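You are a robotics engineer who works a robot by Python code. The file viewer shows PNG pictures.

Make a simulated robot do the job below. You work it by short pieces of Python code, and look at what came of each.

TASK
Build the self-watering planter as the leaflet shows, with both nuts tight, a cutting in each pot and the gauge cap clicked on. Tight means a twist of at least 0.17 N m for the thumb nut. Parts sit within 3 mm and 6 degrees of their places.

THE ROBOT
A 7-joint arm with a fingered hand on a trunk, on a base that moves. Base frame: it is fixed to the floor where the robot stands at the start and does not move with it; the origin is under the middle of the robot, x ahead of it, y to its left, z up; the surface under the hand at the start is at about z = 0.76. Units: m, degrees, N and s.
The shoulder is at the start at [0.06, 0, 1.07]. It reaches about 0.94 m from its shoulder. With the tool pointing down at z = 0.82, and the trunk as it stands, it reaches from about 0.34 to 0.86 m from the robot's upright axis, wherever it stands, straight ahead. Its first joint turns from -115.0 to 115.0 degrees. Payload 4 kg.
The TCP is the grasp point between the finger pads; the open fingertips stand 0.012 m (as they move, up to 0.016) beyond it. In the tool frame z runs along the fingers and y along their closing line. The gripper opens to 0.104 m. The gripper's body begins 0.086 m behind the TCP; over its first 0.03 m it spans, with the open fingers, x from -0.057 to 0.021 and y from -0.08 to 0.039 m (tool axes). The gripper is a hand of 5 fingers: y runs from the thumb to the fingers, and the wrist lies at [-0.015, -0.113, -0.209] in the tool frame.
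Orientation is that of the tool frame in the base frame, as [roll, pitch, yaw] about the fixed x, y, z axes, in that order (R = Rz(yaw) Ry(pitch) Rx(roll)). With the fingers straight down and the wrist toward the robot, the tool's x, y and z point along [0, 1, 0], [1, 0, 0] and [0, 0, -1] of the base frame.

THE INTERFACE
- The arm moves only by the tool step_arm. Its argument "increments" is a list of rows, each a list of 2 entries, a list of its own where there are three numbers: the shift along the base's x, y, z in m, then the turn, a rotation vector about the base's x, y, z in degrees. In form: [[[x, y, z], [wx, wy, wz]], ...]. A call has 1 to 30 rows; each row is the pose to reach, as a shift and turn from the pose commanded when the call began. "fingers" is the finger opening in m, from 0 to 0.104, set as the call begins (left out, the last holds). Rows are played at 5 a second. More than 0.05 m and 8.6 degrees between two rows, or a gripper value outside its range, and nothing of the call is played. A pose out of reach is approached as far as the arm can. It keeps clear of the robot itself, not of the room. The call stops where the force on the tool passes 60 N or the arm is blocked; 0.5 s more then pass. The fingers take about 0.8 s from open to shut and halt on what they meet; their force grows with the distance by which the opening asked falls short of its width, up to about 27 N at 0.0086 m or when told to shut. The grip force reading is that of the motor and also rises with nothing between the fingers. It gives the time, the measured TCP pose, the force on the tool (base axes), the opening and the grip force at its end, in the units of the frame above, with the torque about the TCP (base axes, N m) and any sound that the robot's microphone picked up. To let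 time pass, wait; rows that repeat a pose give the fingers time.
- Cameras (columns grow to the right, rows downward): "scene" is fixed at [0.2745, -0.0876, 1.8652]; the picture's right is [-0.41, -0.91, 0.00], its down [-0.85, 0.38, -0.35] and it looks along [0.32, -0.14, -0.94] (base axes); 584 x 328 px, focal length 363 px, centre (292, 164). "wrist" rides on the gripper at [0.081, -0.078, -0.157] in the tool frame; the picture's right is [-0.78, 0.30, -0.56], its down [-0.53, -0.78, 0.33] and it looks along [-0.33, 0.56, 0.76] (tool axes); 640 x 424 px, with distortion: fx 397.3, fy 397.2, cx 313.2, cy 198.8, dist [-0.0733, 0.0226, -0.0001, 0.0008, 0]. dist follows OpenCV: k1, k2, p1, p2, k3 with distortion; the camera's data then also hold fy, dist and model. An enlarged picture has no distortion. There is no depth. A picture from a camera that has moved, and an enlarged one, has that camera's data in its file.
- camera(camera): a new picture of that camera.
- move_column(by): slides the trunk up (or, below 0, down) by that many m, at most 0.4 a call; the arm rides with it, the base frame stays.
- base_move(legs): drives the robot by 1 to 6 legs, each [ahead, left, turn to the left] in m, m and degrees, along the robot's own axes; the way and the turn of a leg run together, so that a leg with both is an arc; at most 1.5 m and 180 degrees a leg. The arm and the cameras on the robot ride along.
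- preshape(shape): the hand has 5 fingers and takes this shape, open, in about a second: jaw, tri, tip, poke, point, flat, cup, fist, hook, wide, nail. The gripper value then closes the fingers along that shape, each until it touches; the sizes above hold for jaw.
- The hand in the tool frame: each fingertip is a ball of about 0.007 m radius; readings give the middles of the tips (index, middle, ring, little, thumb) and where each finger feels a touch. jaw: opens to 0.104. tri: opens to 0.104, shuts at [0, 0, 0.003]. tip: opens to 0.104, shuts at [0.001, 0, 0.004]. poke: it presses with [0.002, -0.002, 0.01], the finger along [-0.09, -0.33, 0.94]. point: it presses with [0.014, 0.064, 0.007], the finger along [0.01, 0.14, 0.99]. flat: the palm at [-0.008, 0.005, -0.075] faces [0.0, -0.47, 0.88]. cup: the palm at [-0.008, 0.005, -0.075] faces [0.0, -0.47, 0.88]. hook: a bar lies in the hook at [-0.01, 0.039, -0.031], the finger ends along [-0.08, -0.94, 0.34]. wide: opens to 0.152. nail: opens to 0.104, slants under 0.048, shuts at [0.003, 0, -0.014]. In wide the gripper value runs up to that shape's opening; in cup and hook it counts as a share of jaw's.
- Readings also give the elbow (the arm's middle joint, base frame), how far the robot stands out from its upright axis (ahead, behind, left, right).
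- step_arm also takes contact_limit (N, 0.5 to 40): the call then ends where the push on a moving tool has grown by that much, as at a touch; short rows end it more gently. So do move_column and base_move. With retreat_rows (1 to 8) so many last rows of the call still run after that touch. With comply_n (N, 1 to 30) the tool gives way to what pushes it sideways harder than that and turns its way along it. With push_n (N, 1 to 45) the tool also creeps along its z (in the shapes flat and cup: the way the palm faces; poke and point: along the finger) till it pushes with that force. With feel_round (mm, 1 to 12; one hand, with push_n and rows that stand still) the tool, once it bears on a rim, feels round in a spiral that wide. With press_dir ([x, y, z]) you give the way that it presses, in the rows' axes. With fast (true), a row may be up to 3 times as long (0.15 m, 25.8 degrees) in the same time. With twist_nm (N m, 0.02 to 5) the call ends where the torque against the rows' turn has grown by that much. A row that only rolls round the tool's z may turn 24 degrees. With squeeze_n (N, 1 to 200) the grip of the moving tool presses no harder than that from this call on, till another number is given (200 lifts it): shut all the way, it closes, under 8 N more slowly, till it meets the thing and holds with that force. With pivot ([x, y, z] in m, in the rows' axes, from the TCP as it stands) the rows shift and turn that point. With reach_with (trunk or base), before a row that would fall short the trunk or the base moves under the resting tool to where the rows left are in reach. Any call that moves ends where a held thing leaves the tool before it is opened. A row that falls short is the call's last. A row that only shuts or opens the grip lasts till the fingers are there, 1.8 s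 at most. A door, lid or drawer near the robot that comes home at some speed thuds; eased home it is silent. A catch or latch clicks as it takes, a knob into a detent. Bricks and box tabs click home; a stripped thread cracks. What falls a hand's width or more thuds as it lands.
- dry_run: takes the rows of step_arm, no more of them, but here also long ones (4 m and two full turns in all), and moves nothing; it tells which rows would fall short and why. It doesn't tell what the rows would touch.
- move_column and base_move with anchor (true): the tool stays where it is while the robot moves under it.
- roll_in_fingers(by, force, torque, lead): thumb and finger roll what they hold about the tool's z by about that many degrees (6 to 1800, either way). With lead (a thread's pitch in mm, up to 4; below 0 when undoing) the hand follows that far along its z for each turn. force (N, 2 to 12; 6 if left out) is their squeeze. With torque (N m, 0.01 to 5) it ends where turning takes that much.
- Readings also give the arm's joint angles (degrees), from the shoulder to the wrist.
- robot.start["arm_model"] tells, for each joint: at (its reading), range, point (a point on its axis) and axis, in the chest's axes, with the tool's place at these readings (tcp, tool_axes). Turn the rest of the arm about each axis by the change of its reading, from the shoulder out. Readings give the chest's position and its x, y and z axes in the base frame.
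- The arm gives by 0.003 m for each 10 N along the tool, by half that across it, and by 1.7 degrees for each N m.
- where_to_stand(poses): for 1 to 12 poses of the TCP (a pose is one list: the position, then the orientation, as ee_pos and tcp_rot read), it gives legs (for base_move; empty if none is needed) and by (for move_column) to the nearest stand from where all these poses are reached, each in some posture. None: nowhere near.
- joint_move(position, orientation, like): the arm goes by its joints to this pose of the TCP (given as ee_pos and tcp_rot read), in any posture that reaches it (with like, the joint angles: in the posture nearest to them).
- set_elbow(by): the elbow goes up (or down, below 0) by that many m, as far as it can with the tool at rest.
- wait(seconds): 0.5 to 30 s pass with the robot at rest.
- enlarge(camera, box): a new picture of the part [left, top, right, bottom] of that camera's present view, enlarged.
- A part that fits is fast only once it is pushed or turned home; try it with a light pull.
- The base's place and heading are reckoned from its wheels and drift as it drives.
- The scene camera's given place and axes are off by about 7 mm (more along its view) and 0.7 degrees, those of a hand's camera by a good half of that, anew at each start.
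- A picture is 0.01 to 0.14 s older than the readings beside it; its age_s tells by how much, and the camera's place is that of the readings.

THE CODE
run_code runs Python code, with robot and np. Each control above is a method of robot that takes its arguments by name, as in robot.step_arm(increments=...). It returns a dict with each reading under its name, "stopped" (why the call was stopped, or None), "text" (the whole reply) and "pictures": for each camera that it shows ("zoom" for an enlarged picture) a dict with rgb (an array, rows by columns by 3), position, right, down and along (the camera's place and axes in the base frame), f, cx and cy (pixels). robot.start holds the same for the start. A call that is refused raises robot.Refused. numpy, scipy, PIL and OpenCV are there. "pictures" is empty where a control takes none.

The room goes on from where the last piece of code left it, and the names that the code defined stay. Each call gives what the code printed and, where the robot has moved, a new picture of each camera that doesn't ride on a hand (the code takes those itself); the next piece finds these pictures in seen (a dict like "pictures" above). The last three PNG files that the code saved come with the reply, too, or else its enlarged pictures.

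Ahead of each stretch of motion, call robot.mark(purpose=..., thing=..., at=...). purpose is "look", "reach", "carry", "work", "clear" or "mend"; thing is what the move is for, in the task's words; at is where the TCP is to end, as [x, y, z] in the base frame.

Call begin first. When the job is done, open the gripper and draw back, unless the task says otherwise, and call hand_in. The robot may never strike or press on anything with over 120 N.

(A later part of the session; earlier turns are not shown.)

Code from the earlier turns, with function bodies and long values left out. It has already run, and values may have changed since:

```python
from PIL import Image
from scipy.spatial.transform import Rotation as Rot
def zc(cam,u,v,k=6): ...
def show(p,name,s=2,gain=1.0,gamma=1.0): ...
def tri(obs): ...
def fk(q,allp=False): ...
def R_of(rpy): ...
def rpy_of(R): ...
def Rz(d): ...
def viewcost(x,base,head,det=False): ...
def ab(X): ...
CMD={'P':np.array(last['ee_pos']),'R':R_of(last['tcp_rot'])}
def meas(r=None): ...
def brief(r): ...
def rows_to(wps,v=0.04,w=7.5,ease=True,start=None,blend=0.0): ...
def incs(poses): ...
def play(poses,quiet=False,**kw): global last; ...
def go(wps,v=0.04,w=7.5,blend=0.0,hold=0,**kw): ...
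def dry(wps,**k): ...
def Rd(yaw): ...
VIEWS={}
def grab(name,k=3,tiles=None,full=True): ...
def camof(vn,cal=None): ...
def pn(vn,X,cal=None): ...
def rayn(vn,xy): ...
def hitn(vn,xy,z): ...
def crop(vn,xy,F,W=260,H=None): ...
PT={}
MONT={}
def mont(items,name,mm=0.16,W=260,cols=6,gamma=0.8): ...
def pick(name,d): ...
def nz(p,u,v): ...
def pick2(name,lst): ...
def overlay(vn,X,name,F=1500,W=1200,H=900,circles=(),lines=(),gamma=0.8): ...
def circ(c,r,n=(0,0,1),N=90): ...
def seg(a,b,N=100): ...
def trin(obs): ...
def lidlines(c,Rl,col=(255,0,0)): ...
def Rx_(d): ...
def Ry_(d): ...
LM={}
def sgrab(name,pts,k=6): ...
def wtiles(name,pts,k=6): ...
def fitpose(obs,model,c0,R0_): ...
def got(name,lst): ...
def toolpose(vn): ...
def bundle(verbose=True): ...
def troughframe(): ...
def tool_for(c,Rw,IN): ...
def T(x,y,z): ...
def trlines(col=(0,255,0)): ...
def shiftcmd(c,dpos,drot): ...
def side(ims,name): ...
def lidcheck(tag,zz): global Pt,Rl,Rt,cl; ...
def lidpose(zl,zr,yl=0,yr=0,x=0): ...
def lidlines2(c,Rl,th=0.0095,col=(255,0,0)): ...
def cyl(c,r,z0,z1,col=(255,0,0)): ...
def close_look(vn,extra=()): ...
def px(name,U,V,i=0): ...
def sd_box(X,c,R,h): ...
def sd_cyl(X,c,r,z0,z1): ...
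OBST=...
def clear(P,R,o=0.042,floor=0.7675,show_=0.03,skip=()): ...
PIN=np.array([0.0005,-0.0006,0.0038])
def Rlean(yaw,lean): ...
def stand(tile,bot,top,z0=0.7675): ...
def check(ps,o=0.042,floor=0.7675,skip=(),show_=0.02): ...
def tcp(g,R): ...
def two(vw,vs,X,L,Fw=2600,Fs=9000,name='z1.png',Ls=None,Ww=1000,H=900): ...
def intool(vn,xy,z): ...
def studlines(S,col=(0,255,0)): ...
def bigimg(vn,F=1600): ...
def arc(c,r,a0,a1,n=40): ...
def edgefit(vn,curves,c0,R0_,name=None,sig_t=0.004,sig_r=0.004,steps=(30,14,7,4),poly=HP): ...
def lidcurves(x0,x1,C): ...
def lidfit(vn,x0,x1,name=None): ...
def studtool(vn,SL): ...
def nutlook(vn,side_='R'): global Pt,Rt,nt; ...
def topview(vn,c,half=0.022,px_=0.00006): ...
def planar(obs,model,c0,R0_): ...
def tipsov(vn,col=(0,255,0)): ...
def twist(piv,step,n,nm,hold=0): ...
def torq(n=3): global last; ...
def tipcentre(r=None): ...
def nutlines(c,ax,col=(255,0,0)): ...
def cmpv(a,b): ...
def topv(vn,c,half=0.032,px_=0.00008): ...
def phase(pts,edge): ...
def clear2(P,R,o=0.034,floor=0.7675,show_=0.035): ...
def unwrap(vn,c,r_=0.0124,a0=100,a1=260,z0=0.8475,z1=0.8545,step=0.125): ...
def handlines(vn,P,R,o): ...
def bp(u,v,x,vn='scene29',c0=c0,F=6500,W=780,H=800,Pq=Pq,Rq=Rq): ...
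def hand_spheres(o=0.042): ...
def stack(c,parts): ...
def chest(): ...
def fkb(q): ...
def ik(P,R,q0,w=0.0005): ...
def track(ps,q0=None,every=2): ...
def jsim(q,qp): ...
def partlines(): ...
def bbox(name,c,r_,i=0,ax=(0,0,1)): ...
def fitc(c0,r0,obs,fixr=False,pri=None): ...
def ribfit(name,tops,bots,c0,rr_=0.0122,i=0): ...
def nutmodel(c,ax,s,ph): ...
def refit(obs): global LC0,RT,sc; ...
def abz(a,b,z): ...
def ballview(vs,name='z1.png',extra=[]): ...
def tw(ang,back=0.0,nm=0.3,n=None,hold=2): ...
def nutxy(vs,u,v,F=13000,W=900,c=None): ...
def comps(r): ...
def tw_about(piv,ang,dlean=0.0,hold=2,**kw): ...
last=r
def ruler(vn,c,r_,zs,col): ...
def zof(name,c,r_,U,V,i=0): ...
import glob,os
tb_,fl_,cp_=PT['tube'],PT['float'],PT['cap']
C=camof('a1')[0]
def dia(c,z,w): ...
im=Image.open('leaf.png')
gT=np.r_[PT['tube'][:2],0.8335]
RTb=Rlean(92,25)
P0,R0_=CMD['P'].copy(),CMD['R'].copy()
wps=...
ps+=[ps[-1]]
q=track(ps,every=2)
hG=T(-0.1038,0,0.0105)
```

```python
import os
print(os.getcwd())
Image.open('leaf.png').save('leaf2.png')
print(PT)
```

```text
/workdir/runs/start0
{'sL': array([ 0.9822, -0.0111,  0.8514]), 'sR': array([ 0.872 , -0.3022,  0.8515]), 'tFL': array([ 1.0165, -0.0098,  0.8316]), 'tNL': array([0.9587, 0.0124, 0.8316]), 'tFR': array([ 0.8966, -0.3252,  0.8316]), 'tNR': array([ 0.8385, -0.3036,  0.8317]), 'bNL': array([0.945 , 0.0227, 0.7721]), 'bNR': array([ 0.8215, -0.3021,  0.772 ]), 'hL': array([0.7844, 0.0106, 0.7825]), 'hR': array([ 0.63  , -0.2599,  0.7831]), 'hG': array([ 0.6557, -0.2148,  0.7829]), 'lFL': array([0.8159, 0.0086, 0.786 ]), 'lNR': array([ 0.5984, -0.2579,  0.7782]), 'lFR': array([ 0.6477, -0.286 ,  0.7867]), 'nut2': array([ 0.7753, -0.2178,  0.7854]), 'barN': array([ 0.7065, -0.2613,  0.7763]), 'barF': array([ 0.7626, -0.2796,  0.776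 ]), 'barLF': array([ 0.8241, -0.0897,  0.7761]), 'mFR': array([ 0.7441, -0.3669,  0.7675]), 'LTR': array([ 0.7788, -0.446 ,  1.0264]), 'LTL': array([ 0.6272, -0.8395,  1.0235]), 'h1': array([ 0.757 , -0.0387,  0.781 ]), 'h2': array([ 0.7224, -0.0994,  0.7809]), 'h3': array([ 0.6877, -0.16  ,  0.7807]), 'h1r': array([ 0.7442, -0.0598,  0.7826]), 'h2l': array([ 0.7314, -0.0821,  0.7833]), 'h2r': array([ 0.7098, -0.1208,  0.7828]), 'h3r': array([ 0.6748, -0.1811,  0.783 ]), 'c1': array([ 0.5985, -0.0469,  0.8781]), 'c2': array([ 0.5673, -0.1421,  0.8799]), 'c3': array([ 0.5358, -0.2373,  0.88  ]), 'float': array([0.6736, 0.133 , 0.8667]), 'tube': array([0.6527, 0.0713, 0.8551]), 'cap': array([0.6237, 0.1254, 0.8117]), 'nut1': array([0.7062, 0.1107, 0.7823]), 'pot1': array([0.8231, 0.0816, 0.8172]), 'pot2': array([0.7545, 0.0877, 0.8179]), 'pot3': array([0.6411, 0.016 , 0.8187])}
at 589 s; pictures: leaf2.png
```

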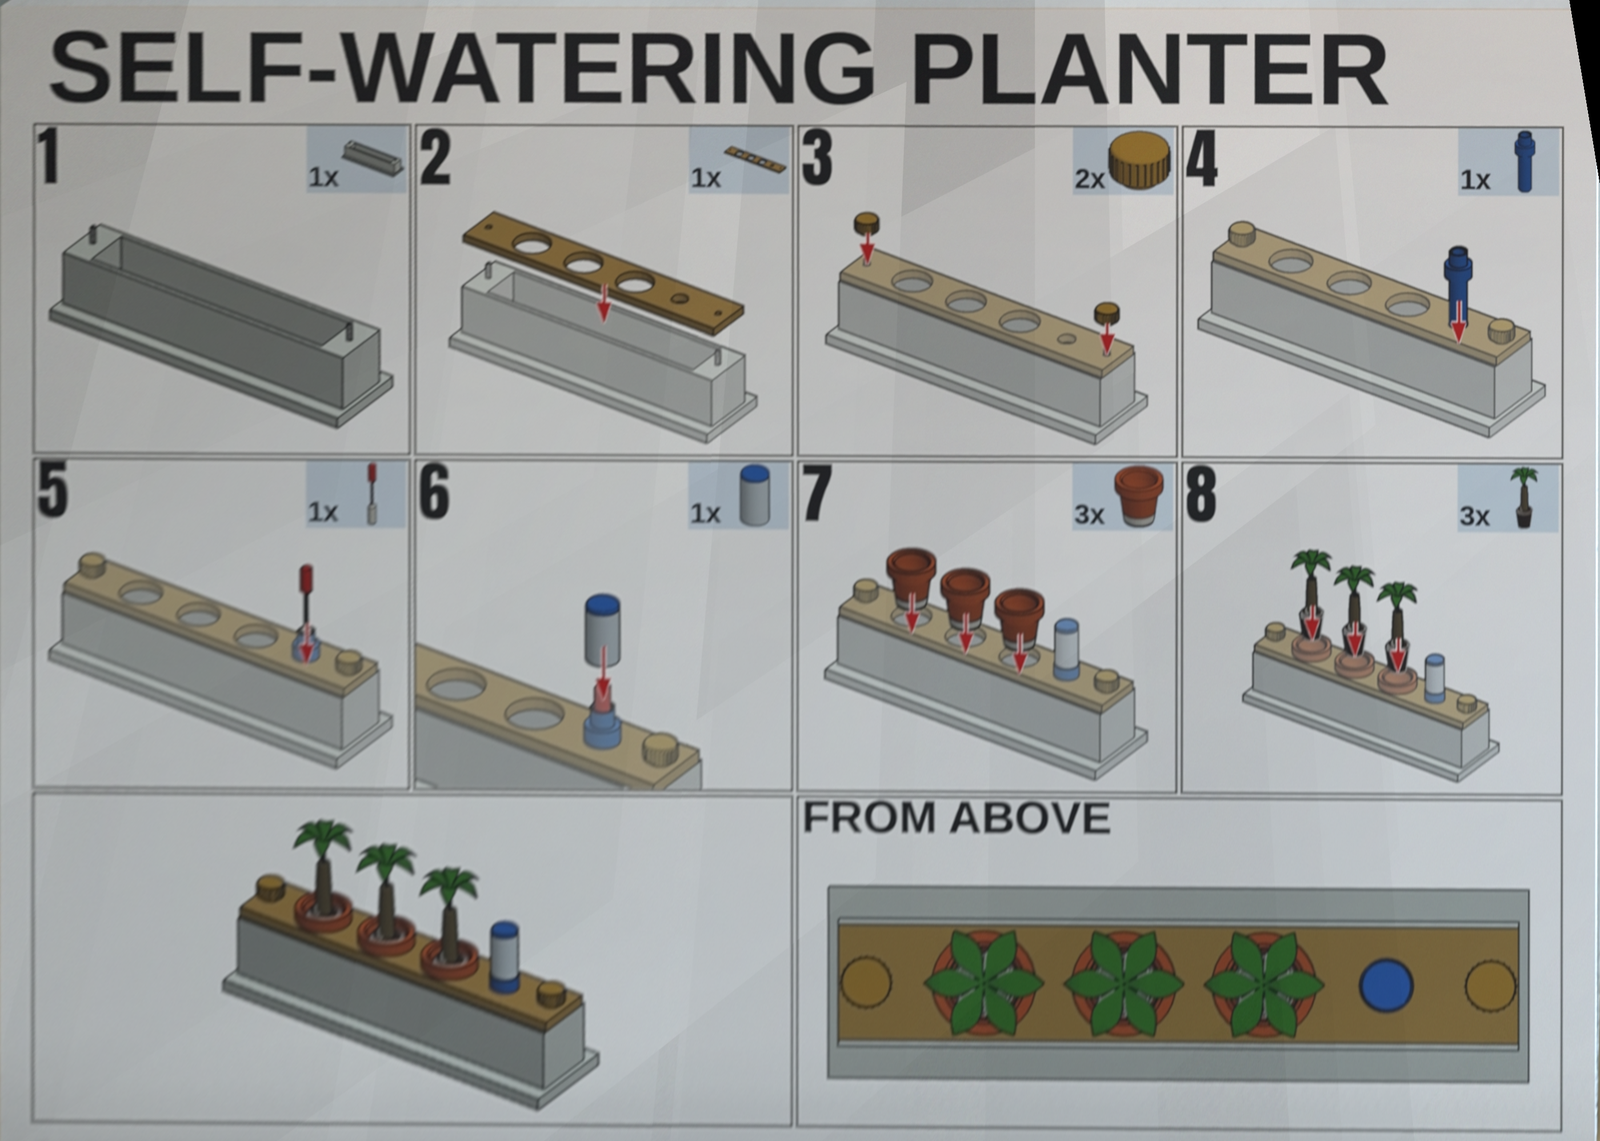

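```python
sgrab('scene76',[PT['tube'],PT['pot2'],PT['c2'],T(0,0,0),T(-0.1,0,0),T(0.1,0,0),PT['c1'],PT['c3']],k=4)
overlay('scene76',np.array([0.76,-0.1,0.8]),'z1.png',F=2300,W=1500,H=1200,lines=partlines())
print(track(ps))
print(check(ps[3:],o=0.044,show_=0.03))
for p,r in ps: print(p.round(3), np.round(rpy_of(r),0))
print(last['joint angles'],last['fingertips'])
print(PIN)
```

```text
0 [-37.  81. -48.  65. -47.  34.  46.] dq 1.0 err 0 0 elbow [0.58 0.08 1.13]
2 [-38.  80. -48.  66. -47.  34.  45.] dq 1.0 err 0 0 elbow [0.58 0.08 1.14]
4 [-38.  78. -49.  67. -46.  34.  43.] dq 1.0 err 0 0 elbow [0.58 0.09 1.15]
6 [-40.  75. -49.  71. -45.  32.  43.] dq 4.0 err 0 0 elbow [0.57 0.1  1.17]
8 [-47.  63. -48.  84. -41.  26.  42.] dq 6.0 err 0 0 elbow [0.53 0.12 1.23]
10 [-53.  52. -48.  94. -37.  23.  40.] dq 6.0 err 0 0 elbow [0.48 0.13 1.29]
12 [-61.  45. -48. 103. -39.  20.  44.] dq 4.0 err 0 0 elbow [0.44 0.14 1.32]
14 [-70.  41. -49. 111. -42.  19.  51.] dq 4.0 err 0 0 elbow [0.4  0.15 1.34]
16 [-79.  37. -49. 117. -46.  18.  60.] dq 5.0 err 0 0 elbow [0.36 0.15 1.36]
18 [-88.  35. -49. 122. -50.  18.  70.] dq 5.0 err 0 0 elbow [0.33 0.16 1.37]
20 [-93.  42. -50. 124. -56.   9.  82.] dq 5.0 err 0 0 elbow [0.32 0.2  1.34]
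21 [-93.  42. -50. 124. -56.   9.  82.] dq 0.0 err 0 0 elbow [0.32 0.2  1.34]
[-92.8196  42.2634 -50.1508 123.7222 -56.1542   9.4536  82.1162]
{'trough': 17, 'nutR': 9, 'tube': 16}
[ 0.874 -0.302  0.852] [180.  68.  72.]
[ 0.874 -0.302  0.852] [180.  68.  72.]
[ 0.874 -0.301  0.857] [180.  68.  72.]
[ 0.875 -0.3    0.867] [180.  68.  72.]
[ 0.875 -0.299  0.877] [180.  68.  72.]
[ 0.875 -0.298  0.882] [180.  68.  72.]
[ 0.868 -0.284  0.888] [-180.   65.   72.]
[ 0.853 -0.257  0.9  ] [-180.   60.   73.]
[ 0.838 -0.229  0.911] [-180.   55.   74.]
[ 0.823 -0.201  0.923] [-180.   50.   75.]
[ 0.807 -0.174  0.933] [-180.   45.   76.]
[ 0.791 -0.146  0.937] [-180.   41.   77.]
[ 0.773 -0.118  0.935] [-180.   39.   79.]
[ 0.755 -0.09   0.931] [-180.   37.   80.]
[ 0.737 -0.062  0.927] [-179.   35.   82.]
[ 0.719 -0.034  0.924] [-180.   33.   83.]
[ 0.701 -0.006  0.92 ] [-180.   30.   85.]
[0.683 0.022 0.916] [-180.   28.   86.]
[0.667 0.047 0.908] [-180.   26.   88.]
[0.657 0.065 0.886] [-180.   25.   91.]
[0.653 0.072 0.871] [180.  25.  92.]
[0.653 0.072 0.871] [180.  25.  92.]
[-37.6, 80.7, -48.6, 66.1, -47.2, 33.3, 46.8] [[0.0021, 0.0137, 0.0033], [-0.0082, -0.002, -0.0579], [-0.0252, -0.0035, -0.0665], [-0.0376, -0.0052, -0.0712], [-0.0005, -0.0178, 0.003]]
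[ 0.0005 -0.0006  0.0038]
at 589 s; pictures: z1.png
```

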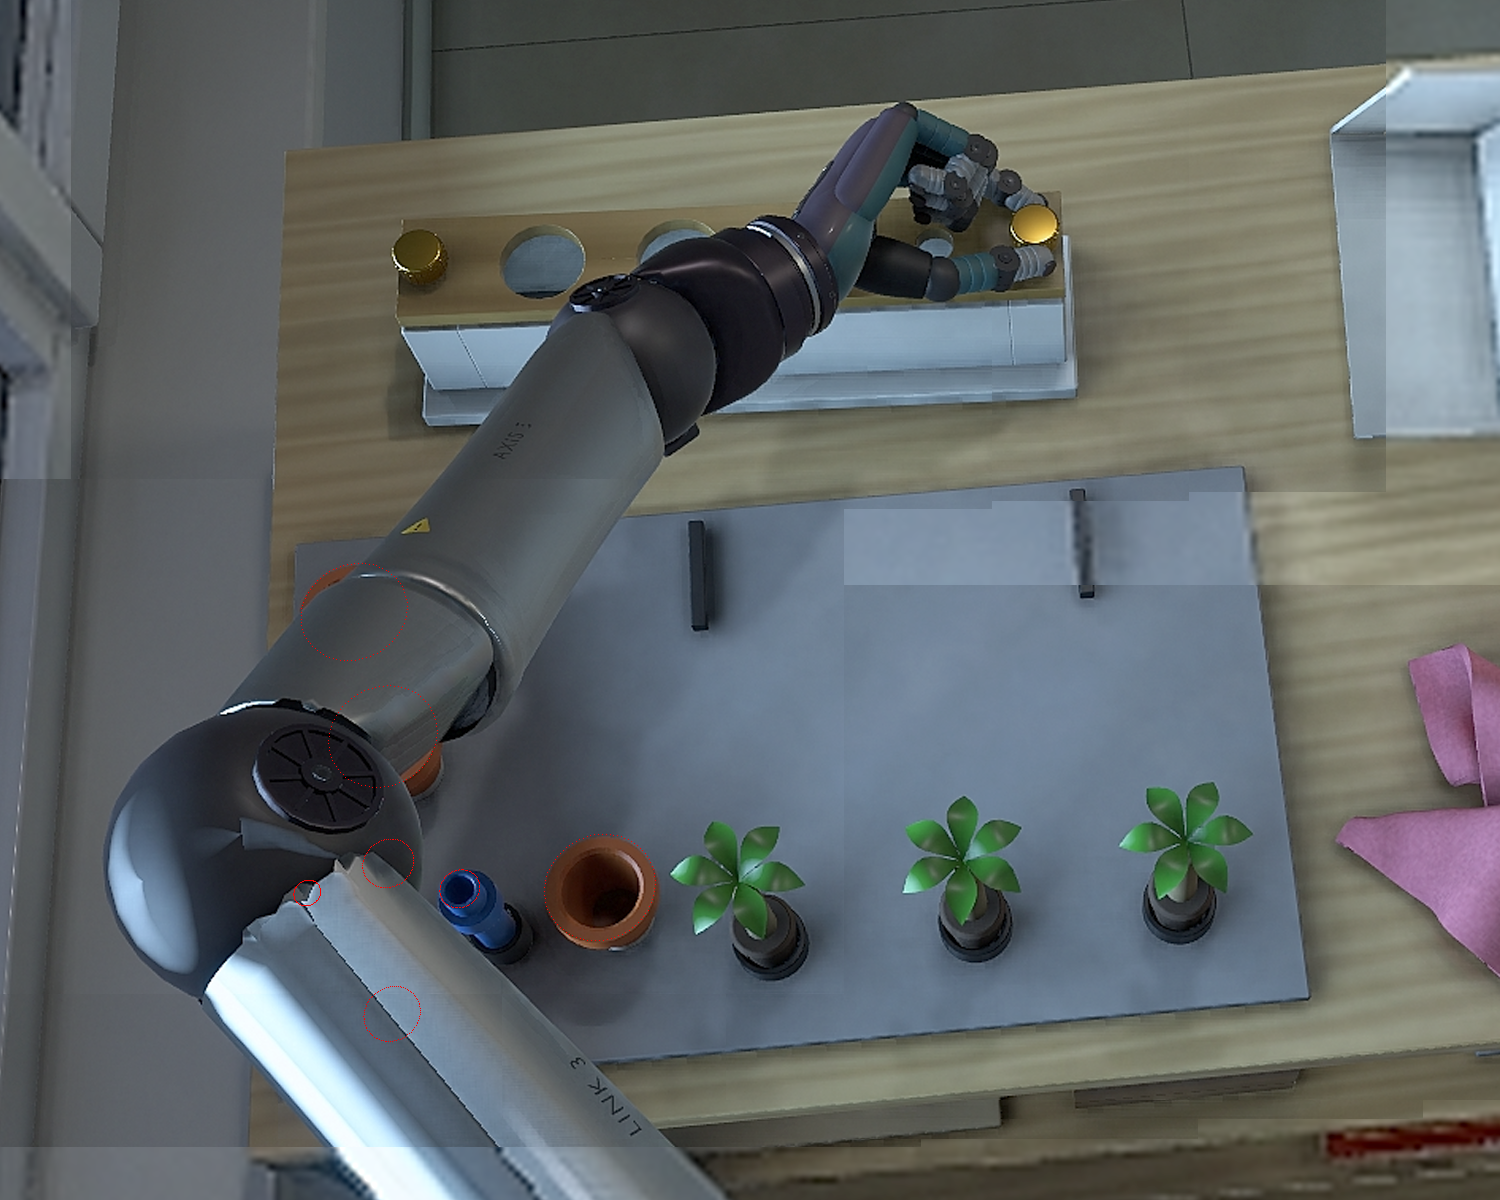

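```python
q0=np.array([-92.8,42.3,-50.2,123.7,-56.2,9.5,82.1])
gH=T(-0.1038,0,0.0098)
print(gH)
for yaw,lean in ((92,25),(80,25),(70,25),(60,25),(70,15),(70,30),(50,25)):
    R=Rlean(yaw,lean)
    q,e,a,el=ik(tcp(gT,R),R,q0)
    print(yaw,lean,q.round(0),clear(tcp(gT,R),R,0.044,show_=0.04),clear2(tcp(gT,R),R,0.026))
    g2=gH+[0,0,0.0075]
    q,e,a,el=ik(tcp(g2,R),R,np.array([-45,70,-48,80,-45,30,45.]))
    print('     hole',q.round(0),clear(tcp(g2,R),R,0.04,show_=0.04))
```

```text
[ 0.8894 -0.2547  0.8417]
92 25 [-95.  52. -52. 123. -55.   2.  87.] {'pot3': 27, 'float': 23, 'tube': 6, 'cap': 40} {'float': 22, 'tube': 10}
     hole [ -7.  54.  -8.  78. -30.   6.   5.] {'trough': 1, 'nutR': 27}
80 25 [-88.  48. -43. 118. -43.  17.  82.] {'pot3': 32, 'float': 32, 'tube': 6, 'cap': 35} {'float': 31, 'tube': 10}
     hole [-18.  57. -22.  76. -18.  11.  12.] {'trough': 1, 'nutR': 33}
70 25 [-86.  49. -41. 114. -32.  26.  78.] {'pot3': 29, 'float': 39, 'tube': 6, 'cap': 31} {'tube': 10}
     hole [-24.  61. -31.  72. -11.  19.  19.] {'trough': 1, 'nutR': 37}
60 25 [-84.  51. -41. 109. -24.  35.  78.] {'pot3': 25, 'float': 33, 'tube': 6, 'cap': 27} {'float': 32, 'tube': 10}
     hole [-28.  65. -36.  67.  -8.  28.  27.] {'trough': 1, 'nutR': 34}
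70 15 [-85.  46. -43. 119. -36.  15.  85.] {'pot3': 29, 'tube': 6, 'cap': 31} {'tube': 11}
     hole [-16.  57. -22.  73.  -1.  16.   7.] {'trough': 1, 'nutR': 36}
70 30 [-87.  51. -41. 111. -31.  32.  76.] {'pot3': 29, 'float': 33, 'tube': 5, 'cap': 30} {'float': 33, 'tube': 9}
     hole [-28.  63. -34.  71. -16.  20.  24.] {'trough': 1, 'nutR': 37}
50 25 [-83.  52. -40. 104. -17.  43.  78.] {'pot3': 20, 'float': 26, 'tube': 6, 'cap': 24} {'float': 25, 'tube': 10}
     hole [-28.  69. -39.  60.  -6.  38.  35.] {'trough': 1, 'nutR': 29}
at 589 s; pictures: none, as the robot has not moved
```

```python
gT=np.array([0.6527,0.0713,0.835]); RTb=Rlean(67,25)
P0,R0=CMD['P'].copy(),CMD['R'].copy()
w1=[(P0+[0.001,0.004,0.03],R0)]
pa=[(P0,R0)]*2+rows_to(w1,v=0.012,ease=True)
pb=rows_to([(np.array([0.80,-0.16,0.94]),Rlean(70,45)),(tcp(gT+[0.012,-0.018,0.078],RTb),RTb),(tcp(gT+[0,0,0.05],RTb),RTb),(tcp(gT+[0,0,0.022],RTb),RTb)],v=0.033,w=5.5,start=pa[-1],blend=0.7)
ps=pa+pb+[pb[-1]]
print(len(ps)); track(ps)
print(check(ps[3:],o=0.044,show_=0.03))
for p,r in ps[-7:]: print(p.round(3), clear(p,r,0.044))
print(robot.dry_run(increments=incs(ps))['text'])
```

```text
23
0 [-37.  81. -48.  65. -47.  34.  46.] dq 1.0 err 0 0 elbow [0.58 0.08 1.13]
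2 [-38.  80. -48.  66. -47.  34.  45.] dq 1.0 err 0 0 elbow [0.58 0.08 1.14]
4 [-38.  78. -49.  67. -46.  34.  43.] dq 1.0 err 0 0 elbow [0.58 0.09 1.15]
6 [-40.  75. -49.  70. -45.  34.  43.] dq 3.0 err 0 0 elbow [0.57 0.09 1.17]
8 [-47.  65. -48.  81. -40.  31.  42.] dq 5.0 err 0 0 elbow [0.54 0.12 1.22]
10 [-53.  55. -47.  89. -36.  31.  41.] dq 5.0 err 0 0 elbow [0.49 0.13 1.28]
12 [-60.  49. -47.  97. -34.  31.  45.] dq 4.0 err 0 0 elbow [0.45 0.15 1.31]
14 [-67.  44. -46. 103. -34.  33.  52.] dq 4.0 err 0 0 elbow [0.42 0.16 1.33]
16 [-75.  40. -45. 108. -34.  34.  60.] dq 4.0 err 0 0 elbow [0.38 0.16 1.34]
18 [-82.  37. -43. 112. -34.  37.  68.] dq 4.0 err 0 0 elbow [0.35 0.16 1.36]
20 [-85.  42. -40. 113. -33.  34.  77.] dq 4.0 err 0 0 elbow [0.35 0.19 1.34]
22 [-84.  44. -40. 113. -33.  33.  78.] dq 0.0 err 0 0 elbow [0.36 0.2  1.33]
{'trough': 17, 'nutR': 9, 'tube': 13}
[ 0.709 -0.015  0.924] {}
[0.692 0.012 0.921] {}
[0.675 0.039 0.918] {}
[0.661 0.061 0.904] {}
[0.654 0.072 0.877] {'tube': 20}
[0.654 0.072 0.861] {'tube': 13}
[0.654 0.072 0.861] {'tube': 13}
every row is in reach
fingertips at the last pose, as now bent (base frame): [[0.666, 0.067, 0.858], [0.658, 0.089, 0.917], [0.651, 0.079, 0.932], [0.647, 0.071, 0.941], [0.636, 0.078, 0.859]]
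at 589 s; pictures: scene
```

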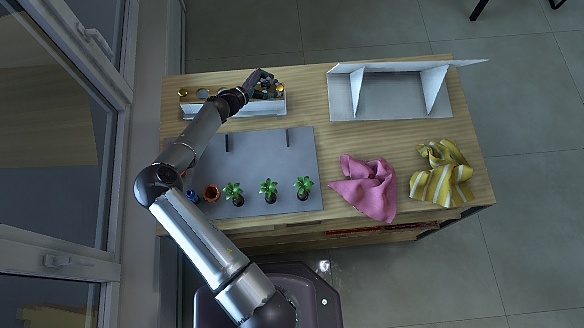

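```python
robot.mark(purpose='clear',thing='right thumb nut',at=pa[-1][0].tolist())
r=play(pa,fingers=0.044,squeeze_n=8)
if not r['stopped']:
    robot.mark(purpose='reach',thing='gauge tube',at=tcp(gT,RTb).tolist())
    r=play(pb+[pb[-1]])
Pt,Rt=close_look('a42',[PT['tube'],gT]); sgrab('scene77',[PT['tube'],T(-0.1,0,0.01),T(0.1,0,0.01),T(0,0,0.01)])
def tubel(c,dz=0,col=(255,0,0)):
    return [(circ([c[0],c[1],z+dz],r_),col) for r_,z in ((0.009,0.8546),(0.0067,0.8546),(0.01325,0.8401),(0.01325,0.8256))]
two('a42','scene77',gT+[0,0,0.01],tubel(gT)+tipsov('a42'),Fw=2200,Fs=7000)
print(Pt,Pt+Rt@PIN)
```

```text
time_s=591.2 | stopped=None | ee_pos=[0.8755, -0.2987, 0.8838] | tcp_rot=[179.5, 67.7, 71.3] | contact_force=[0.5, 0.0, -0.2] | wrist_torque=[0.0, -0.02, 0.0] | grip_width=0.0453 | grip_force=0.2 | joint angles=[-38.2, 76.8, -48.2, 67.5, -46.9, 34.3, 43.5] {"joints allow a turn about the tool's z of": [80.0, -90.0]}
time_s=595.7 | stopped=None | ee_pos=[0.6524, 0.0723, 0.8628] | tcp_rot=[179.9, 25.1, 66.6] | contact_force=[0.3, -0.2, 0.5] | wrist_torque=[0.01, 0.0, -0.02] | grip_width=0.0453 | grip_force=0.0 | joint angles=[-84.9, 44.3, -40.4, 112.5, -32.1, 33.0, 77.5] {"joints allow a turn about the tool's z of": [150.0, -250.0]}
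[0.6538 0.0727 0.8629] [0.6528 0.0719 0.8593]
at 596 s; pictures: scene, z1.png
```

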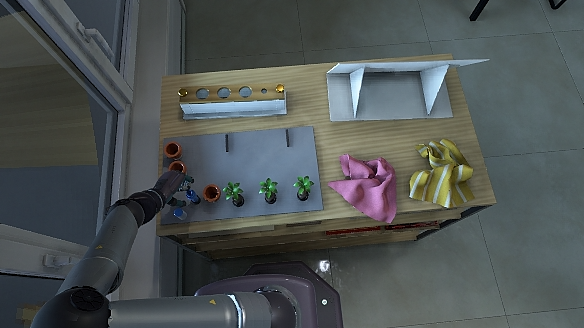

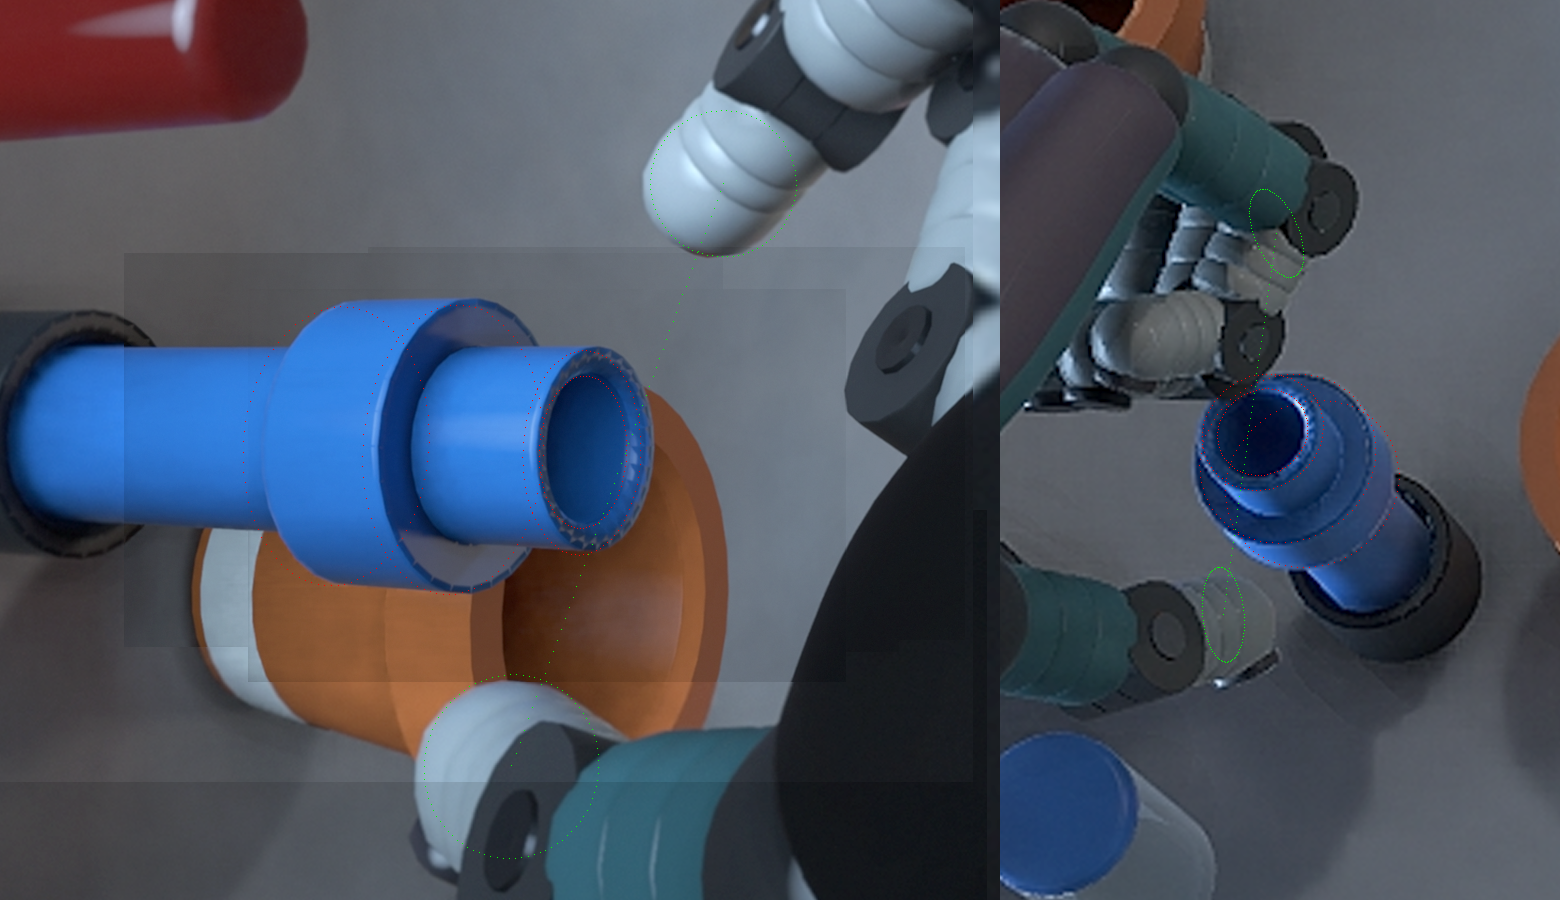

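```python
x=fitc(np.array([0.6527,0.0713,0.855]),0.009,[('z1.png',0,(541,655,347,550)),('z1.png',1,(1203,1316,376,490))])
c=x[:3]
for nm,r_,U,V in (('spigot root',0.009,413,447),('collar top',0.01325,378,447),('collar bottom',0.01325,268,445)):
    print(nm,zof('z1.png',c,r_,U,V))
x2=fitc(np.array([c[0],c[1],0.841]),0.01325,[('z1.png',0,(378,np.nan,298,592)),('z1.png',1,(1197,1373,np.nan,np.nan))])
tp=[Pt+Rt@np.array(last['fingertips'][i]) for i in (0,4)]
print(tp,(tp[0]+tp[1])/2, Rt.T@(c-(Pt+Rt@PIN)), last['fingertips'])
print(CMD['P']-Pt)
```

```text
[0.6527 0.0716 0.8562 0.0087] res mm [-0.2 -0.2  0.6  0.2 -0.4  0.2 -0.3 -0.6 -0. ]
spigot root 0.8423965242918379
collar top 0.8419973695378661
collar bottom 0.8288396673056546
[0.6532 0.0712 0.8417 0.0133] res mm [ 0.   0.   0.1 -0.1 -0.1  0.1  0.   0.   0. ]
[array([0.6797, 0.0592, 0.8593]), array([0.6264, 0.0844, 0.8598])] [0.6531 0.0718 0.8596] [0.001  0.0001 0.0029] [[-0.0003, 0.0292, 0.0043], [-0.0096, -0.0041, -0.0471], [-0.0251, -0.0067, -0.0545], [-0.0357, -0.0079, -0.0627], [0.0011, -0.0298, 0.0028]]
[-0.0001 -0.0006 -0.0023]
at 596 s; pictures: none, as the robot has not moved
```

```python
P1=CMD['P']+[0,-0.0003,-0.0212]
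r=go([(P1,RTb)],v=0.008,hold=1,contact_limit=3)
if not r['stopped']:
    r=play([(CMD['P'],CMD['R'])]*2,fingers=0,squeeze_n=8)
    print(r['fingertips'],[ (k,v) for k,v in r.items() if 'touch' in k])
Pt,Rt=close_look('a43',[gT]); sgrab('scene78',[PT['tube']])
def tubel(c,dz=0,col=(255,0,0),ax=(0,0,1)):
    ax=np.array(ax,float); c=np.array([c[0],c[1],0.8417+dz])
    return [(circ(c+ax*(z-0.8417),r_,ax),col) for r_,z in ((0.009,0.8562),(0.0067,0.8562),(0.01325,0.8417),(0.01325,0.8285))]
cT=np.array([0.6530,0.0713,0.8417])
two('a43','scene78',gT+[0,0,0.0],tubel(cT)+tipsov('a43'),Fw=2000,Fs=7000)
print(Pt,Pt+Rt@PIN)
```

```text
time_s=597.0 | stopped=None | ee_pos=[0.6527, 0.0716, 0.8405] | tcp_rot=[179.9, 25.1, 66.6] | contact_force=[-0.5, 0.4, 0.3] | wrist_torque=[0.03, -0.04, 0.04] | grip_width=0.0453 | grip_force=0.0 | joint angles=[-84.5, 47.9, -39.8, 112.4, -31.6, 30.3, 79.4] {"joints allow a turn about the tool's z of": [150.0, -250.0]}
time_s=599.1 | stopped=None | ee_pos=[0.6527, 0.0717, 0.8411] | tcp_rot=[179.9, 25.1, 66.6] | contact_force=[0.7, -0.3, 0.0] | wrist_torque=[-0.01, -0.02, 0.03] | grip_width=0.0235 | grip_force=8.1 | joint angles=[-84.6, 48.0, -39.9, 112.4, -31.6, 30.2, 79.5] {'mean force': [0.23, -0.13, 0.01], 'touch': [[0.0018, 0.011, 0.0041], None, None, None, [-0.0005, -0.0146, 0.0029]], "joints allow a turn about the tool's z of": [150.0, -250.0]}
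[[0.0014, 0.0164, 0.0041], [-0.0086, -0.0031, -0.0546], [-0.0252, -0.0065, -0.0616], [-0.0365, -0.0075, -0.0684], [0.0003, -0.0205, 0.0033]] [('touch', [[0.0018, 0.011, 0.0041], None, None, None, [-0.0005, -0.0146, 0.0029]])]
[0.6542 0.0716 0.8411] [0.6532 0.0707 0.8374]
at 599 s; pictures: scene, z1.png
```

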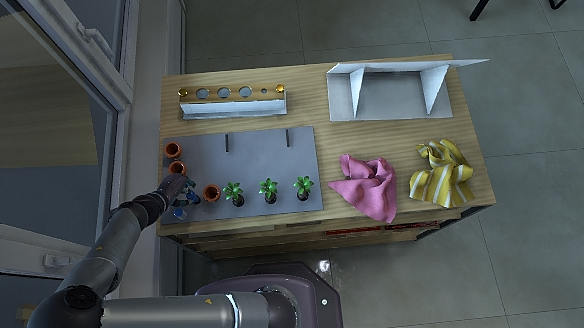

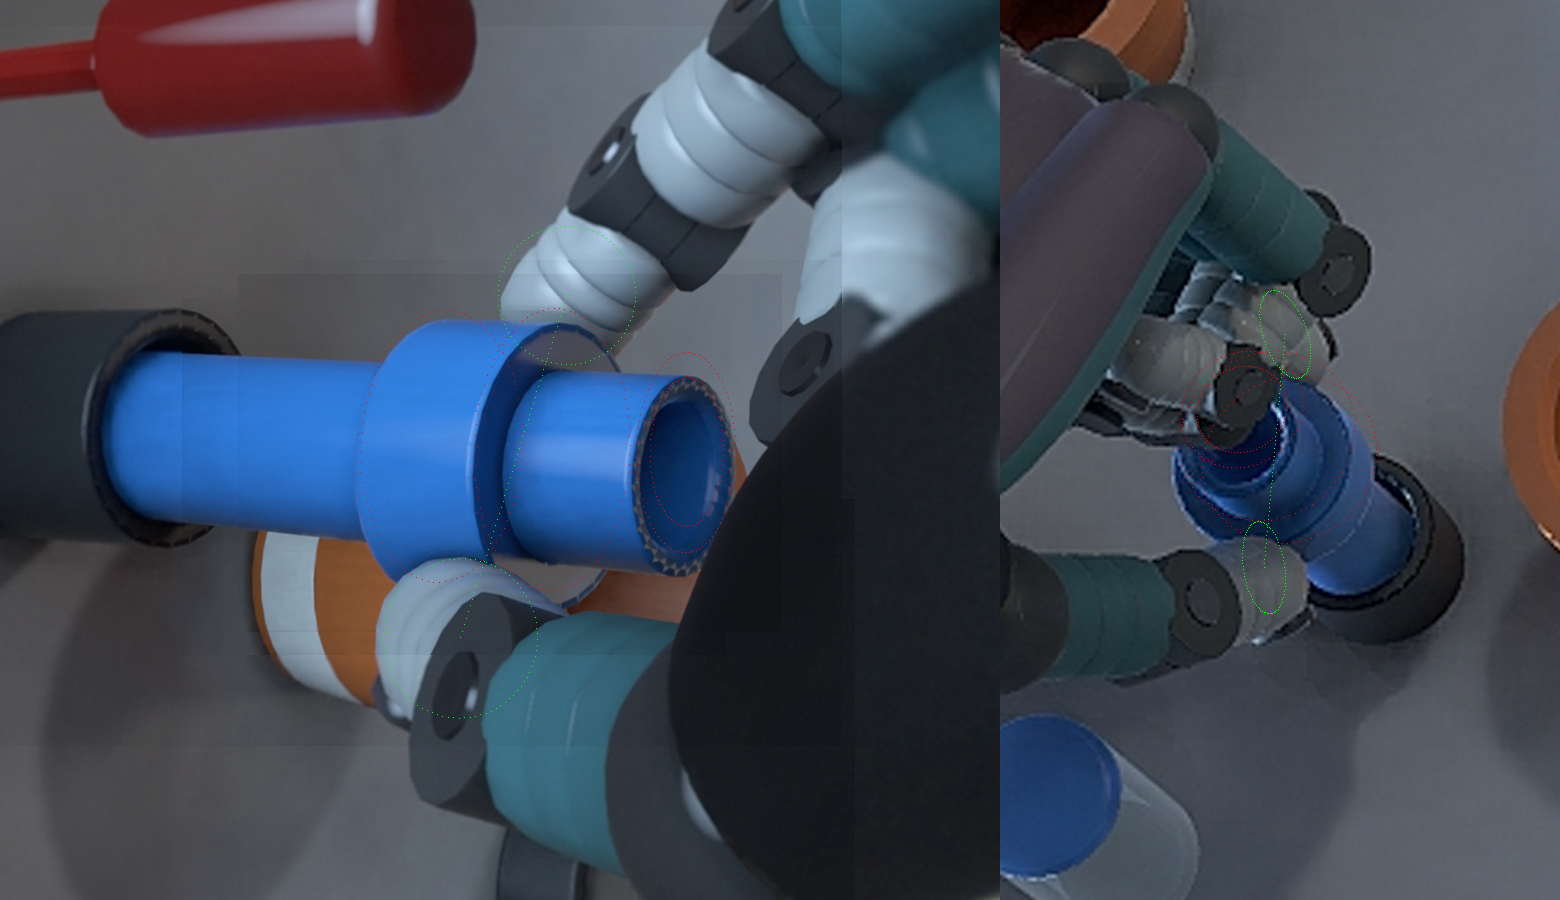

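```python
sgrab('scene79',[T(-0.12,0,0.01),T(0.12,0,0.01),T(0,0,0.01)])
def lidl(col=(255,0,0)):
    L=[(circ(T(x,0,0.0098),r_),col) for x,r_ in ((0.0968,0.0216),(0.027,0.0216),(-0.0432,0.0216),(-0.1038,0.0096))]
    return L
print(LM)
overlay('scene79',T(0,0,0.01),'z1.png',F=4800,W=1560,H=500,lines=lidl())
overlay('scene79',T(-0.1,0,0.01),'z2.png',F=12000,W=1560,H=800,lines=lidl())
```

```text
{'hL': array([0.1557, 0.    , 0.    ]), 'hR': array([-0.1557,  0.    ,  0.    ]), 'hG': array([-0.1038,  0.    ,  0.    ]), 'h1r': array([0.0747, 0.    , 0.    ]), 'h2l': array([0.0489, 0.    , 0.    ]), 'h2r': array([0.0046, 0.    , 0.    ]), 'h3r': array([-0.0651,  0.    ,  0.    ]), 'lFL': array([0.1696, 0.0288, 0.    ]), 'lFR': array([-0.1696,  0.0288,  0.    ]), 'lNR': array([-0.1697, -0.0288,  0.    ]), 'lNL': array([ 0.1696, -0.0288,  0.    ]), 'sL': array([ 0.1557,  0.    , -0.0098]), 'sR': array([-0.1557,  0.    , -0.0098]), 'p1': array([0.0968, 0.    , 0.    ]), 'p2': array([0.027, 0.   , 0.   ]), 'p3': array([-0.0432,  0.    ,  0.    ])}
at 599 s; pictures: z1.png, z2.png
```

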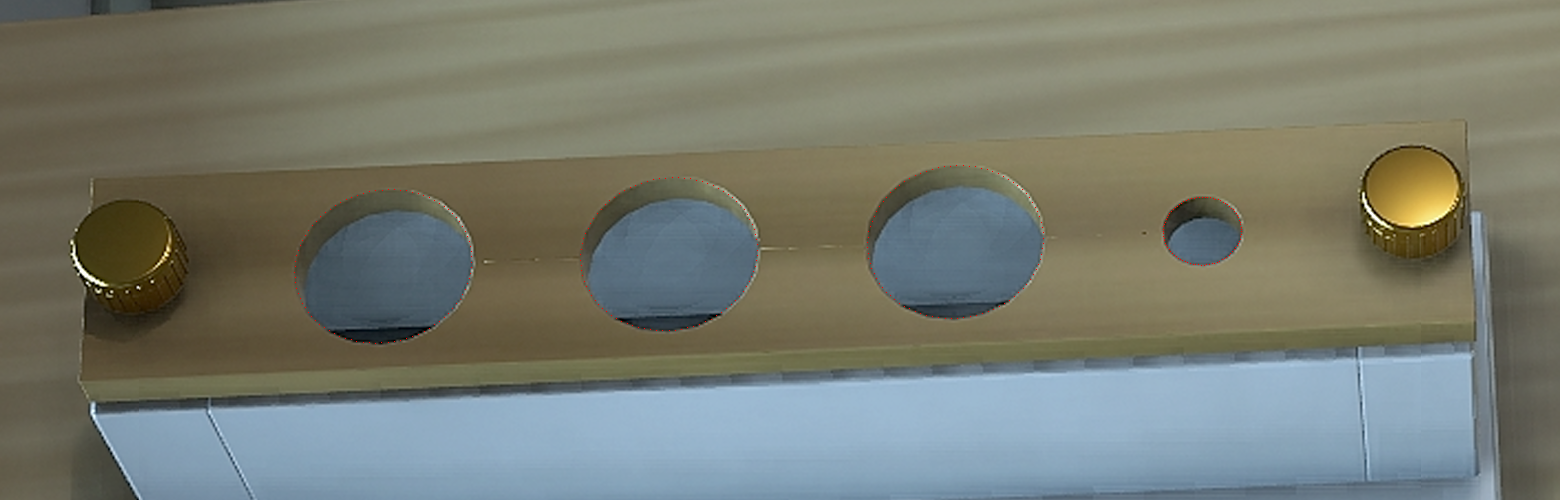

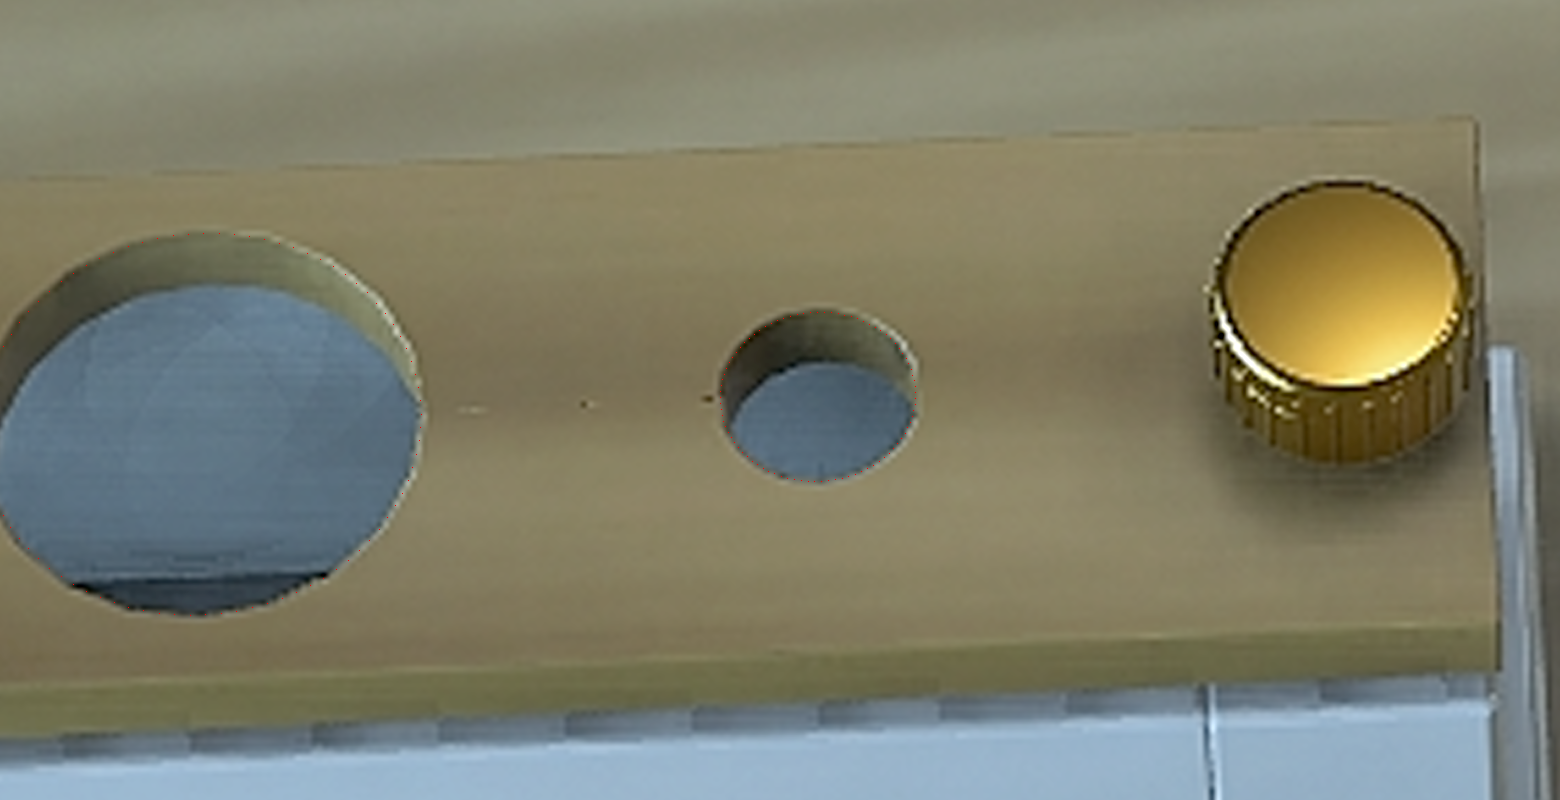

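```python
gH=T(-0.1038,0,0.0098)
P0=CMD['P'].copy()
yb=RTb[:,1]
Rh=Rot.from_rotvec(np.cross([0,0,1],yb)*np.radians(1.5)).as_matrix()@RTb   # tips the top toward the index finger
print('top dir',Rot.from_rotvec(np.cross([0,0,1],yb)*np.radians(1.5)).apply([0,0,1]),yb)
gh=gH+[0,0,0.0705+0.008]+yb*0.002
pa=rows_to([(P0+[0,0,0.032],RTb)],v=0.011)[:-1]
pb=rows_to([(P0+[0,0,0.072],RTb),(P0+[0.035,-0.045,0.10],RTb),(tcp(gh+[-0.02,0.028,0.024],Rh),Rh),(tcp(gh+[0,0,0.012],Rh),Rh),(tcp(gh,Rh),Rh)],v=0.028,start=pa[-1],blend=0.6)
ps=pa+pb+[pb[-1]]
print(len(ps)); track(ps,every=3)
def tubeclear(ps,L=0.0705,r_=0.009,skip=('tube',)):
    out={}
    for p,R in ps:
        g=p+R@PIN; X=g-np.outer(np.linspace(0,L,12),[0,0,1])
        for k,f in OBST.items():
            if k not in skip: out[k]=min(out.get(k,9),(f(X)-r_).min())
    return {k:round(v*1000) for k,v in out.items() if v<0.03}
print(check(ps,o=0.026,skip=('tube',),show_=0.03),tubeclear(ps[:-3]))
for p,R in ps: print((p+R@PIN).round(3))
```

```text
top dir [ 0.0241 -0.0102  0.9997] [ 0.9205 -0.3907  0.    ]
22
0 [-84.  47. -40. 112. -32.  30.  79.] dq 1.0 err 0 0 elbow [0.36 0.21 1.31]
3 [-85.  42. -41. 113. -32.  34.  75.] dq 2.0 err 0 0 elbow [0.35 0.19 1.34]
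6 [-81.  35. -45. 111. -32.  37.  64.] dq 4.0 err 0 0 elbow [0.35 0.15 1.36]
9 [-70.  37. -47. 106. -27.  31.  51.] dq 5.0 err 0 0 elbow [0.39 0.14 1.35]
12 [-57.  41. -45.  98. -18.  27.  36.] dq 5.0 err 0 0 elbow [0.44 0.12 1.34]
15 [-44.  46. -42.  87.  -8.  27.  21.] dq 5.0 err 0 0 elbow [0.48 0.08 1.32]
18 [-31.  53. -39.  73.   1.  30.   8.] dq 5.0 err 0 0 elbow [0.53 0.04 1.29]
21 [-27.  58. -38.  67.   4.  30.   6.] dq 0.0 err 0 0 elbow [0.55 0.02 1.26]
{'pot3': 30} {'trough': 21, 'pot3': 21}
[0.653 0.071 0.841]
[0.653 0.071 0.852]
[0.653 0.071 0.862]
[0.653 0.071 0.876]
[0.654 0.069 0.902]
[0.666 0.054 0.918]
[0.681 0.034 0.93 ]
[0.697 0.013 0.936]
[ 0.713 -0.009  0.937]
[ 0.729 -0.032  0.938]
[ 0.746 -0.054  0.938]
[ 0.762 -0.076  0.939]
[ 0.778 -0.099  0.94 ]
[ 0.794 -0.121  0.941]
[ 0.81  -0.144  0.941]
[ 0.827 -0.166  0.942]
[ 0.843 -0.188  0.943]
[ 0.859 -0.211  0.944]
[ 0.875 -0.233  0.941]
[ 0.889 -0.252  0.931]
[ 0.891 -0.256  0.92 ]
[ 0.891 -0.256  0.92 ]
at 599 s; pictures: none, as the robot has not moved
```

```python
robot.mark(purpose='carry',thing='gauge tube',at=tcp(gH+[0,0,0.009],Rh).tolist())
r=play(ps)
Pt,Rt=close_look('a44',[gH,gH+[0,0,0.03],gH+[0,0,0.06]]); sgrab('scene80',[gH+[0,0,0.03]])
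g=Pt+Rt@PIN; print(g)
def tubeL(c,ax=(0,0,1),col=(255,0,0)):
    ax=np.array(ax,float)
    return [(circ(c+ax*(z-0.8417),r_,ax),col) for r_,z in ((0.009,0.8562),(0.0067,0.8562),(0.01325,0.8417),(0.01325,0.8285),(0.009,0.768))]
L=tubeL(g+[0,0,0.0043]-yb*0.001)+[(circ(gH,0.0096),(0,255,0))]
two('a44','scene80',gH+[0,0,0.045],L,Fw=1700,Fs=8000)
```

```text
time_s=603.8 | stopped=None | ee_pos=[0.891, -0.2544, 0.9243] | tcp_rot=[-178.3, 25.1, 67.2] | contact_force=[0.2, 0.0, -0.3] | wrist_torque=[0.0, -0.02, 0.02] | grip_width=0.0218 | grip_force=8.1 | joint angles=[-19.9, 53.3, -22.5, 67.9, -21.4, 31.3, 22.3] {'touch': [[0.0, 0.0116, 0.0042], None, None, None, [-0.0006, -0.0148, 0.0027]], "joints allow a turn about the tool's z of": [80.0, -80.0]}
[ 0.8902 -0.2563  0.9196]
at 604 s; pictures: scene, z1.png
```

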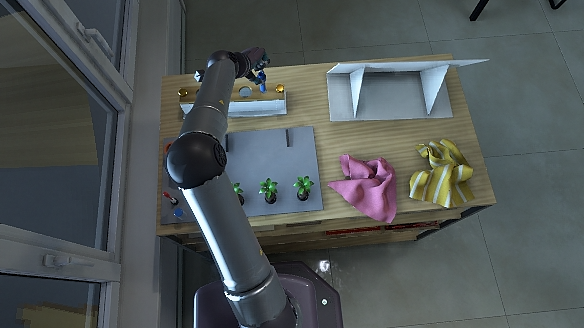

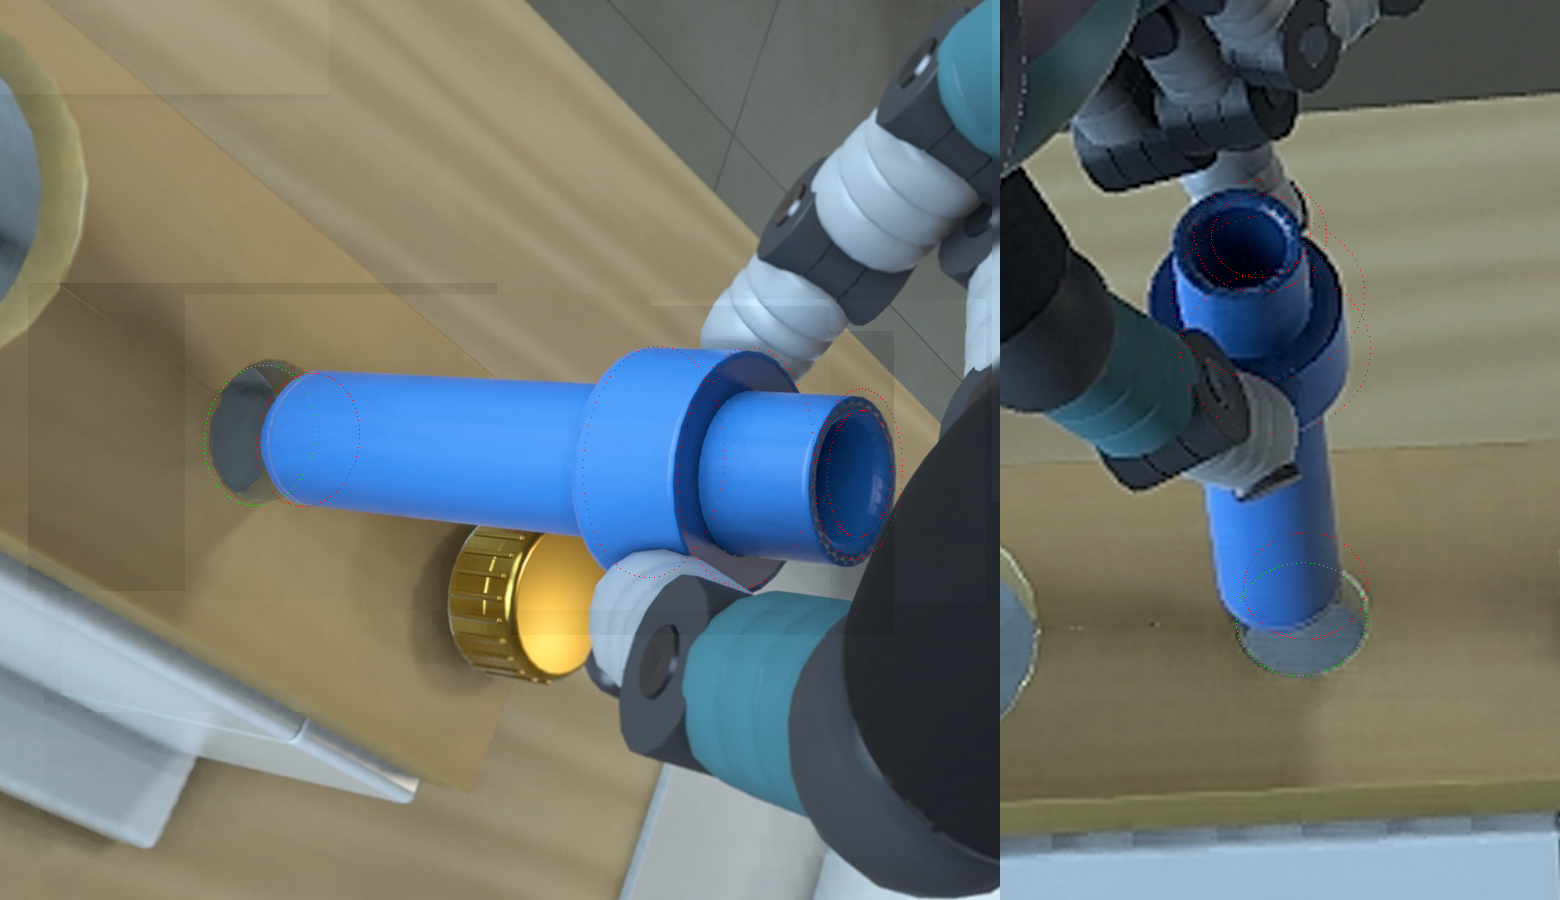

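```python
two('a44','scene80',gH+[0,0,0.006],[],Fw=4500,Fs=16000,name='z2.png',Ww=800,H=700)
two('a44','scene80',g+[0,0,0.018],[],Fw=3500,Fs=16000,name='z3.png',Ww=800,H=700)
```

```text
at 604 s; pictures: z2.png, z3.png
```

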